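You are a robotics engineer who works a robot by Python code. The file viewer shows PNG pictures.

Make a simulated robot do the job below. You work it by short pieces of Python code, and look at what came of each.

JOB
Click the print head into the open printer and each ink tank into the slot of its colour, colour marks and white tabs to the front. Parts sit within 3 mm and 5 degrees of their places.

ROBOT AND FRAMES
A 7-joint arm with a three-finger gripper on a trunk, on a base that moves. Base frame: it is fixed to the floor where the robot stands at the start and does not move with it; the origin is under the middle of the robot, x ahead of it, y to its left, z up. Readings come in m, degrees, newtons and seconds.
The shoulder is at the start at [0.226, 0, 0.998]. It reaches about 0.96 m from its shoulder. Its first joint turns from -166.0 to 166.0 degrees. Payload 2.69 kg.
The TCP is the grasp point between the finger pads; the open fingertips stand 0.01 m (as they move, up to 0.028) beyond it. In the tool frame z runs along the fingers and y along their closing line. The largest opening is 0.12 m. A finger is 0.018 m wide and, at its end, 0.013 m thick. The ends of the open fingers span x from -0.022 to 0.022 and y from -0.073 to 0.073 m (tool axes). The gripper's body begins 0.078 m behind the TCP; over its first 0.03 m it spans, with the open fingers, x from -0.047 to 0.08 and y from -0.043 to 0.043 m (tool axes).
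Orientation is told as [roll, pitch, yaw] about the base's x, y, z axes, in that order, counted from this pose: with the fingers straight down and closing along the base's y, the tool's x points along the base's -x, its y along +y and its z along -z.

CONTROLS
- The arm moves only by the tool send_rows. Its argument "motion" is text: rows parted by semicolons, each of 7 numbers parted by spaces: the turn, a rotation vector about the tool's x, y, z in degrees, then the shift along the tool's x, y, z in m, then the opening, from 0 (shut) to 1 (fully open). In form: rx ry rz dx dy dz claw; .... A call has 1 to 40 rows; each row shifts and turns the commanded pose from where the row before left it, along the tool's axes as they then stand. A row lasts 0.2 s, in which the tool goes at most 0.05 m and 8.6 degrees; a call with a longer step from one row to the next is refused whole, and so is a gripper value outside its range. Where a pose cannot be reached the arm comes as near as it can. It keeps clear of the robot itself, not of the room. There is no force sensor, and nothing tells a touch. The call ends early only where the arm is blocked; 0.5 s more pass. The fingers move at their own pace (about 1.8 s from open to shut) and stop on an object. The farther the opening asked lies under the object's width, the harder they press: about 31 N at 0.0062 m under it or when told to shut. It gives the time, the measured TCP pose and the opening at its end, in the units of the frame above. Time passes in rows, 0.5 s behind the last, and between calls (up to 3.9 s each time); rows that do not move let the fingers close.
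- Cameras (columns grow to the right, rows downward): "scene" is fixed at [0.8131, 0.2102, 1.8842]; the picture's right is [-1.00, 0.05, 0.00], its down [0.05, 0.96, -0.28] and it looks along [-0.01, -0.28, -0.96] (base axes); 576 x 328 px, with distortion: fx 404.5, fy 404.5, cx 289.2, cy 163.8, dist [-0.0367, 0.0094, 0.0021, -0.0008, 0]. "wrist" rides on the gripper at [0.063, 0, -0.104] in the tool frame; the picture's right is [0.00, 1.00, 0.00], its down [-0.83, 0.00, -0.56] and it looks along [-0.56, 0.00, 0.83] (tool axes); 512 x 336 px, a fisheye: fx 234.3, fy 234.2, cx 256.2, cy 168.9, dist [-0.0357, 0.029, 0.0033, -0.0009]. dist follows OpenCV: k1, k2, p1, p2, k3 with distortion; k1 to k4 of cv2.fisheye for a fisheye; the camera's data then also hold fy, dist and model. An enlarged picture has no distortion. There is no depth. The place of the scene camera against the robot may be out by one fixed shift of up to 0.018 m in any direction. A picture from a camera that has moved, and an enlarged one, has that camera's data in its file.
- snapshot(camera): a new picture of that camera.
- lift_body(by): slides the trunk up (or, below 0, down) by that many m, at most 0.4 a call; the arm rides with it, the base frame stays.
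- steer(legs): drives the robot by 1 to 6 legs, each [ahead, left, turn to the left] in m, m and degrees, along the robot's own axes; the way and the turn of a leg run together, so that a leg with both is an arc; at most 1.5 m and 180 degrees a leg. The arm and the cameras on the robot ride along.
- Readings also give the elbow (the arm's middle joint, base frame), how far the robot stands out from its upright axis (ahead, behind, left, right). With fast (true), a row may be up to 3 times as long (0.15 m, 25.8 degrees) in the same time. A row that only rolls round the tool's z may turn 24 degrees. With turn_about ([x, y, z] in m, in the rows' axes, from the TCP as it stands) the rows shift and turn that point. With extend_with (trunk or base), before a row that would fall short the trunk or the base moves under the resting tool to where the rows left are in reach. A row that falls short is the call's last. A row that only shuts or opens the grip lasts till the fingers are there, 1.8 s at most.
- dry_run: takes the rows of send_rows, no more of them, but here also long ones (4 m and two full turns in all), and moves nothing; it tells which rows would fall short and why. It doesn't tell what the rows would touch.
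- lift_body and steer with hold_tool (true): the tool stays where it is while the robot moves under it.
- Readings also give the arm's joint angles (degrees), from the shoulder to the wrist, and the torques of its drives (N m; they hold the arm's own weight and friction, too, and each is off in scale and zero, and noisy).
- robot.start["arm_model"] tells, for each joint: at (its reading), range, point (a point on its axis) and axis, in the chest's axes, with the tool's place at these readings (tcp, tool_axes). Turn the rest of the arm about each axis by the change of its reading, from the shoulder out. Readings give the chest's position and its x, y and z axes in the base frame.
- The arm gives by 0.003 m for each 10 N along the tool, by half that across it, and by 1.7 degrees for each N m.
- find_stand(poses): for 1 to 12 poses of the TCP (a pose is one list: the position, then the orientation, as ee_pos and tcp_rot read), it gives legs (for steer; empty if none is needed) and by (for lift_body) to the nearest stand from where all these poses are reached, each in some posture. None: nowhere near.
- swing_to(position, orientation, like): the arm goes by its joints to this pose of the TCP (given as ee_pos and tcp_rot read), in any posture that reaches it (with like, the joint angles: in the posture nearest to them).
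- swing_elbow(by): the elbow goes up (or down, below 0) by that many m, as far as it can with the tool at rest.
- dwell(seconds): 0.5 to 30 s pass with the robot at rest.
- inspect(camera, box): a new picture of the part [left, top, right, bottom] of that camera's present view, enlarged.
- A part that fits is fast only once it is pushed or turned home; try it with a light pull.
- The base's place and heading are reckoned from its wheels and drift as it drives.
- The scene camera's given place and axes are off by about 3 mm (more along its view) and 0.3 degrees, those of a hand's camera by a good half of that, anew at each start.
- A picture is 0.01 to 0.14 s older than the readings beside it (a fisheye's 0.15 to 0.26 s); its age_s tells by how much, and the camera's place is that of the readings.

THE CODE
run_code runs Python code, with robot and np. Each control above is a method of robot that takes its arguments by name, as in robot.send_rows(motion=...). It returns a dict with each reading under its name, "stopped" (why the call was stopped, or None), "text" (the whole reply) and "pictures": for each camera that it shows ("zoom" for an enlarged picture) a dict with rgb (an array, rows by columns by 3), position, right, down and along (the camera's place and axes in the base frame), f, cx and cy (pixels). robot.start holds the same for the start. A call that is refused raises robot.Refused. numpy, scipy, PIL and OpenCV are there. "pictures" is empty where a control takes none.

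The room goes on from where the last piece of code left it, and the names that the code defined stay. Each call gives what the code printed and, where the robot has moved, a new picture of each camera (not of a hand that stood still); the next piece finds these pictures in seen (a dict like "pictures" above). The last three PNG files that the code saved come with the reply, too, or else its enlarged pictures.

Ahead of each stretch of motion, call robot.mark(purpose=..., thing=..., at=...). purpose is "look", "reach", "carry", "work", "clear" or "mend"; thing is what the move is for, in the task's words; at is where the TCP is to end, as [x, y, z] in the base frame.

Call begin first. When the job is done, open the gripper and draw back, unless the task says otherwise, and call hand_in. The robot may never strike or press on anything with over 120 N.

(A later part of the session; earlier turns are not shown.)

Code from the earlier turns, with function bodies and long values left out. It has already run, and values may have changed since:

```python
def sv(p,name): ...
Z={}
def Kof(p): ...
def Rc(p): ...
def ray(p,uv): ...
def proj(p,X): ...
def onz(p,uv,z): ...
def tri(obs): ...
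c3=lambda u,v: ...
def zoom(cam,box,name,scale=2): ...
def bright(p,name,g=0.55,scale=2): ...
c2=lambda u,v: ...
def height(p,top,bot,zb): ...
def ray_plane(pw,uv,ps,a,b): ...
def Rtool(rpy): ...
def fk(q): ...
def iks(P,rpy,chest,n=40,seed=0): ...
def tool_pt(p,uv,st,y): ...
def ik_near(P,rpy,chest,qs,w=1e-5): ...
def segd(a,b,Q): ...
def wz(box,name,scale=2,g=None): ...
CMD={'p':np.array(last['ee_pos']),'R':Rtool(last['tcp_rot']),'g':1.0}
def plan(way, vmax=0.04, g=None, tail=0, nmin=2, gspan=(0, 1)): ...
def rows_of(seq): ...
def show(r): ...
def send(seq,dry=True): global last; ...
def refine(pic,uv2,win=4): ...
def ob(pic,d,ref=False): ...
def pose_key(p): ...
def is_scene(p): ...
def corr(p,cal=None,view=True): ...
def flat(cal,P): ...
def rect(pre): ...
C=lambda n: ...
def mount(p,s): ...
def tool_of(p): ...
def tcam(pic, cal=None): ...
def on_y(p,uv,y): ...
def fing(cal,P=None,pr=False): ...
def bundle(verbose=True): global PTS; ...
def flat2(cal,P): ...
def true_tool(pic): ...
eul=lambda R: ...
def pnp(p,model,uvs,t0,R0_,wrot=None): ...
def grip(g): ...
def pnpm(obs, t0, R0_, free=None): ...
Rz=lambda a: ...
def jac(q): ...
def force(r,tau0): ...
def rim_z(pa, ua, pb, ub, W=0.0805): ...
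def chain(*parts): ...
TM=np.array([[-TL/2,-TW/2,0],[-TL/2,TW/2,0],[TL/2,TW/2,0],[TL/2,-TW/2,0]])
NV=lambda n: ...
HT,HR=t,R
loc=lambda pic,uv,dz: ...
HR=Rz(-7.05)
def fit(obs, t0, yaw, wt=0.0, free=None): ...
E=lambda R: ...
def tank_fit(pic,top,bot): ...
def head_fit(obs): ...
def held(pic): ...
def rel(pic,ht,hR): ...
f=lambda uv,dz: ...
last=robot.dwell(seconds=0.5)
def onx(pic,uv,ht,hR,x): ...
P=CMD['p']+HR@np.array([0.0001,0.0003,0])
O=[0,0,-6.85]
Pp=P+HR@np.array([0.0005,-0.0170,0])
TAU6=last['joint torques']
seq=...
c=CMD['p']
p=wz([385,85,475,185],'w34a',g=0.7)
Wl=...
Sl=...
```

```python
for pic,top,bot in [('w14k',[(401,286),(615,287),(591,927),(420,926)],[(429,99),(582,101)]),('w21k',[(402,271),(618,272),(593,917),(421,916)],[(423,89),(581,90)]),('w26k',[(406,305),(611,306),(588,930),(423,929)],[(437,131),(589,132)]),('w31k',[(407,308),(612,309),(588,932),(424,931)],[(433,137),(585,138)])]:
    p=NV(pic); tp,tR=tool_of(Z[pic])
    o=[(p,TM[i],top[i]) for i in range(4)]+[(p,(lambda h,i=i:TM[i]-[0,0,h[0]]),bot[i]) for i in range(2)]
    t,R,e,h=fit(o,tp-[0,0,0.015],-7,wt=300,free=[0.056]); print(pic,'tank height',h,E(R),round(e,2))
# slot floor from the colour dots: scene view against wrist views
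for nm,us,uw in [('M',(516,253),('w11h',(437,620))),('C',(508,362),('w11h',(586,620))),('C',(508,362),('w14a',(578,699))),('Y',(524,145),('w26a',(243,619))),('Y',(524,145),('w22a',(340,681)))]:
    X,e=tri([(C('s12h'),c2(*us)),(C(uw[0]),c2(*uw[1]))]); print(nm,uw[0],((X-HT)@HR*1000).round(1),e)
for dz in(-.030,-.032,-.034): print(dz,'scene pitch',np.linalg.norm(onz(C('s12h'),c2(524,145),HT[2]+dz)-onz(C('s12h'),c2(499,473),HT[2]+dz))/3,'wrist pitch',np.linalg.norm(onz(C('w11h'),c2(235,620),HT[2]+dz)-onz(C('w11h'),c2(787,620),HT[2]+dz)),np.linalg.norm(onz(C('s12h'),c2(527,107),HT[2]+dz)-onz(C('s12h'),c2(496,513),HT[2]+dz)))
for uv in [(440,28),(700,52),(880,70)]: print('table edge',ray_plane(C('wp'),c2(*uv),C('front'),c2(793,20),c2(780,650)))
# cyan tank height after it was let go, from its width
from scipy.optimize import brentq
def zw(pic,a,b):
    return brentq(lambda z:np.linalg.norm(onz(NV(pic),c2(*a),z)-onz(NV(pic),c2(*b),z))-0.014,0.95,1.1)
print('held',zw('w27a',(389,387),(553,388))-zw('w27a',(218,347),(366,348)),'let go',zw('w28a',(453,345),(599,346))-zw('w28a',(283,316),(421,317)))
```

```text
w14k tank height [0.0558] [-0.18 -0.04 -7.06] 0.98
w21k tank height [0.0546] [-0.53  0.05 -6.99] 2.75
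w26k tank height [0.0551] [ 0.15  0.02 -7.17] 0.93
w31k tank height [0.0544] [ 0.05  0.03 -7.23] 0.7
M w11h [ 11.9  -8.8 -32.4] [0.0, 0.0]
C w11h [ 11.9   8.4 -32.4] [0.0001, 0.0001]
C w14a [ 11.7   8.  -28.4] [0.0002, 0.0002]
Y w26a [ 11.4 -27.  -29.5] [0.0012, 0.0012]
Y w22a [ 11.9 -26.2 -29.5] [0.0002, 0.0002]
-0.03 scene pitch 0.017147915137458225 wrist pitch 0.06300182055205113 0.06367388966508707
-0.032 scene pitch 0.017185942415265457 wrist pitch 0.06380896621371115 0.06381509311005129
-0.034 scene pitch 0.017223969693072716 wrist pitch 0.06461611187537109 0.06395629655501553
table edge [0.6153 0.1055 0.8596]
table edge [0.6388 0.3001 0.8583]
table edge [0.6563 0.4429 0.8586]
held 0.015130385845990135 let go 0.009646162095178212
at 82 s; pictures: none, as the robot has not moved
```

```python
Pm=np.array([0.8103,0.2085])
robot.mark(purpose='mend',thing='magenta ink tank',at=[Pm[0],Pm[1],1.053])
seq=chain(([[0.798,0.14,1.092,-7],[Pm[0],Pm[1],1.068,-7]],dict(vmax=0.024,g=0.16,gspan=(0,0.1))),([[Pm[0],Pm[1],1.044,-7]],dict(vmax=0.006,tail=1)))
r=send(seq); print(force(last,TAU6))
p=wz([216,55,366,195],'w35a',g=0.6); print(tool_of(p)[0])
```

```text
{'t': 85.6, 'ee_pos': [0.8116, 0.2089, 1.0534], 'tcp_rot': [0.7, -0.1, -7.3], 'gripper_width': 0.0188, 'joint angles': [20.3, 113.5, -66.4, 107.5, 119.9, -102.7, 103.1], 'joint torques': [-0.8, 10.08, 4.13, 0.91, 1.34, 0.27, 0.19], 'elbow': [0.8191, -0.1418, 1.1884], 'chest position': [0.4009, -0.0604, 1.0307], 'stopped': None}
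rows 17 err mm [1.3 0.4 9.4]
(array([ 5.0284,  0.4675, 22.6673]), np.float64(22.879255319331044))
[0.8108 0.208  1.0539]
at 86 s; pictures: scene, wrist, w35a.png
```

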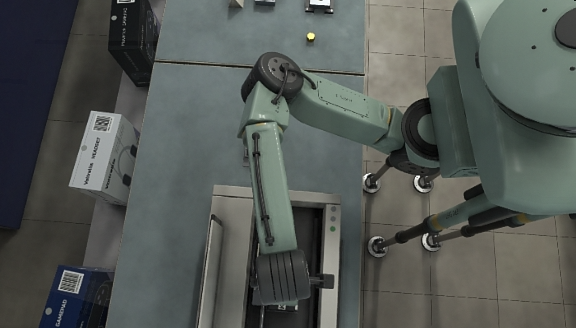

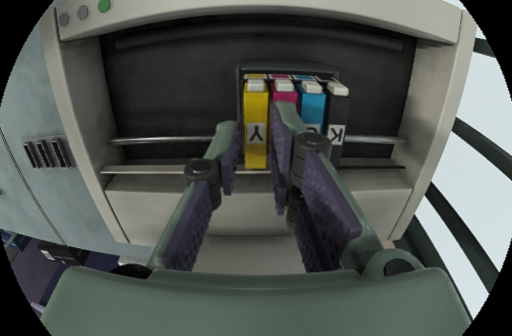

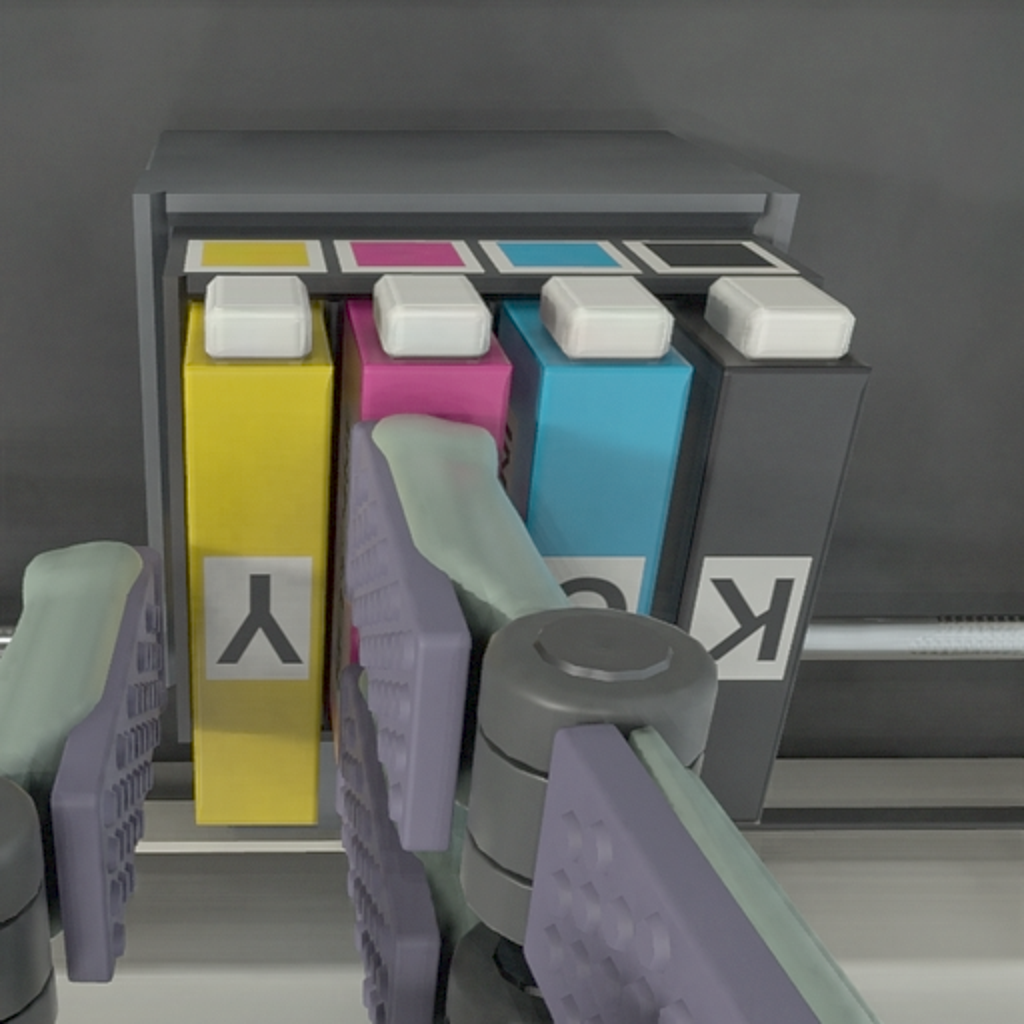

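```python
c=CMD['p']
robot.mark(purpose='clear',thing='magenta ink tank',at=[0.77,0.04,1.10])
r=send(plan([[c[0],c[1]-0.001,1.075,-7],[0.796,0.14,1.098,-7],[0.77,0.04,1.10,-7]],vmax=0.03,g=1.0,gspan=(0.15,0.7),tail=2))
p=zoom('scene',[255,268,310,318],'s36h'); bright(p,'s36h',0.7)
p=wz([385,85,475,185],'w36a',g=0.7)
```

```text
{'t': 87.9, 'ee_pos': [0.7703, 0.0409, 1.1018], 'tcp_rot': [-0.1, 0.1, -7.0], 'gripper_width': 0.1197, 'joint angles': [47.3, 110.2, -47.2, 120.5, 132.2, -112.0, 96.8], 'joint torques': [-0.13, 12.85, 8.7, -5.33, 0.13, 0.19, 0.19], 'elbow': [0.7439, -0.2868, 1.1776], 'chest position': [0.4008, -0.0602, 1.0308], 'stopped': None}
rows 11 err mm [0.3 0.9 1.8]
at 88 s; pictures: scene, wrist, s36h.png, w36a.png
```

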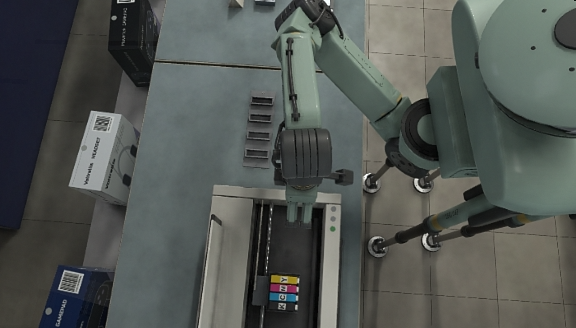

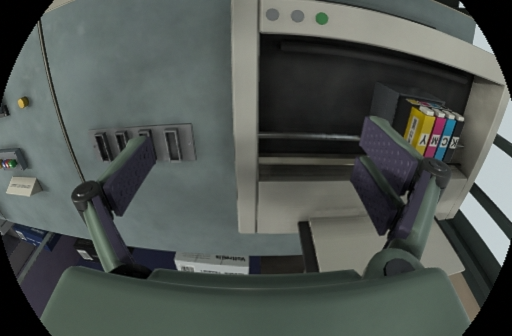

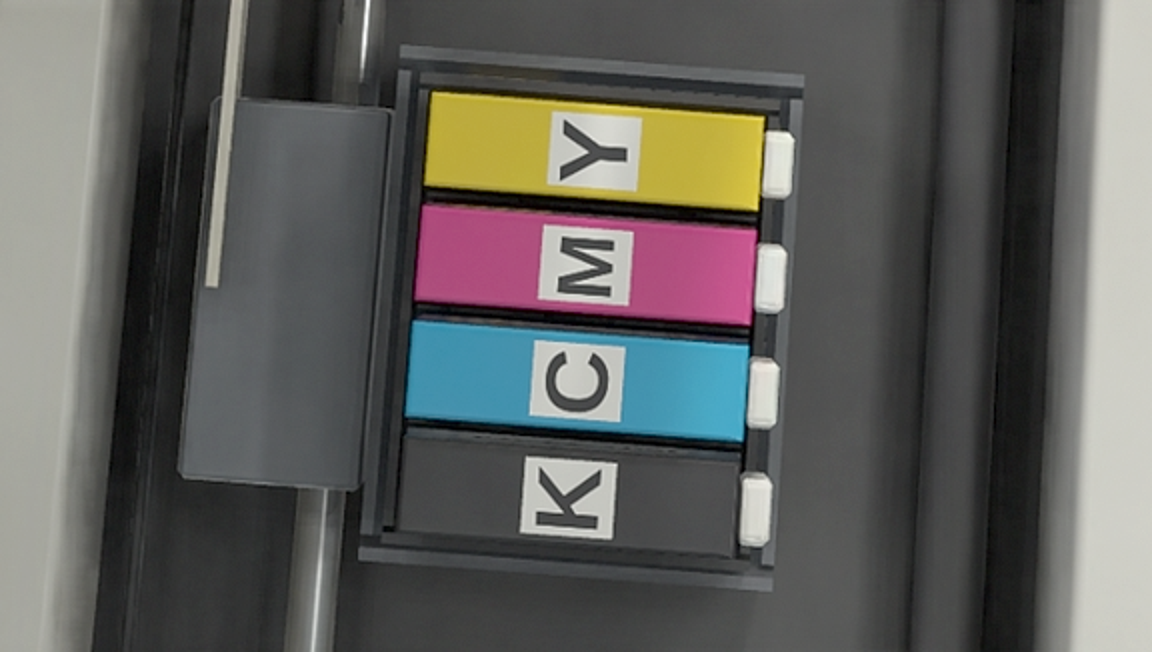

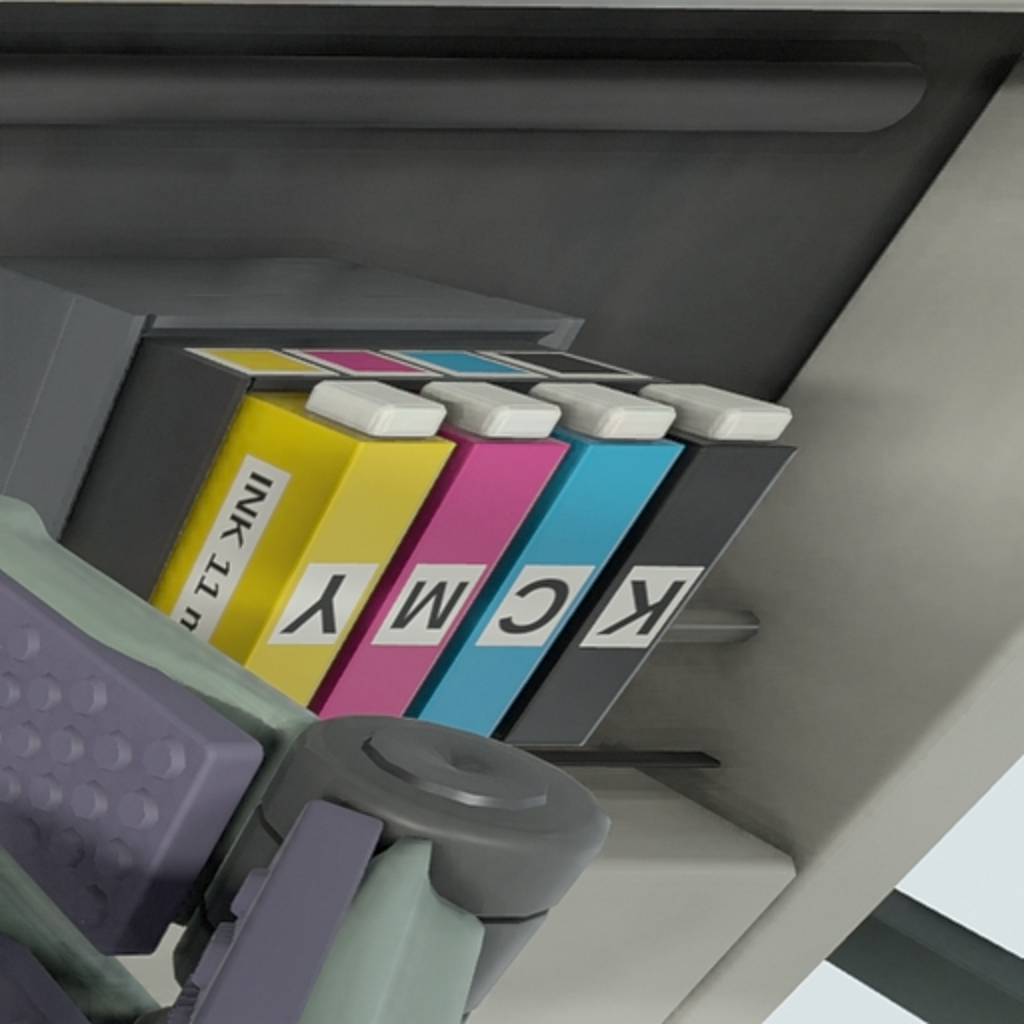

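Request:
hand_in()

```text
Handed in.
```

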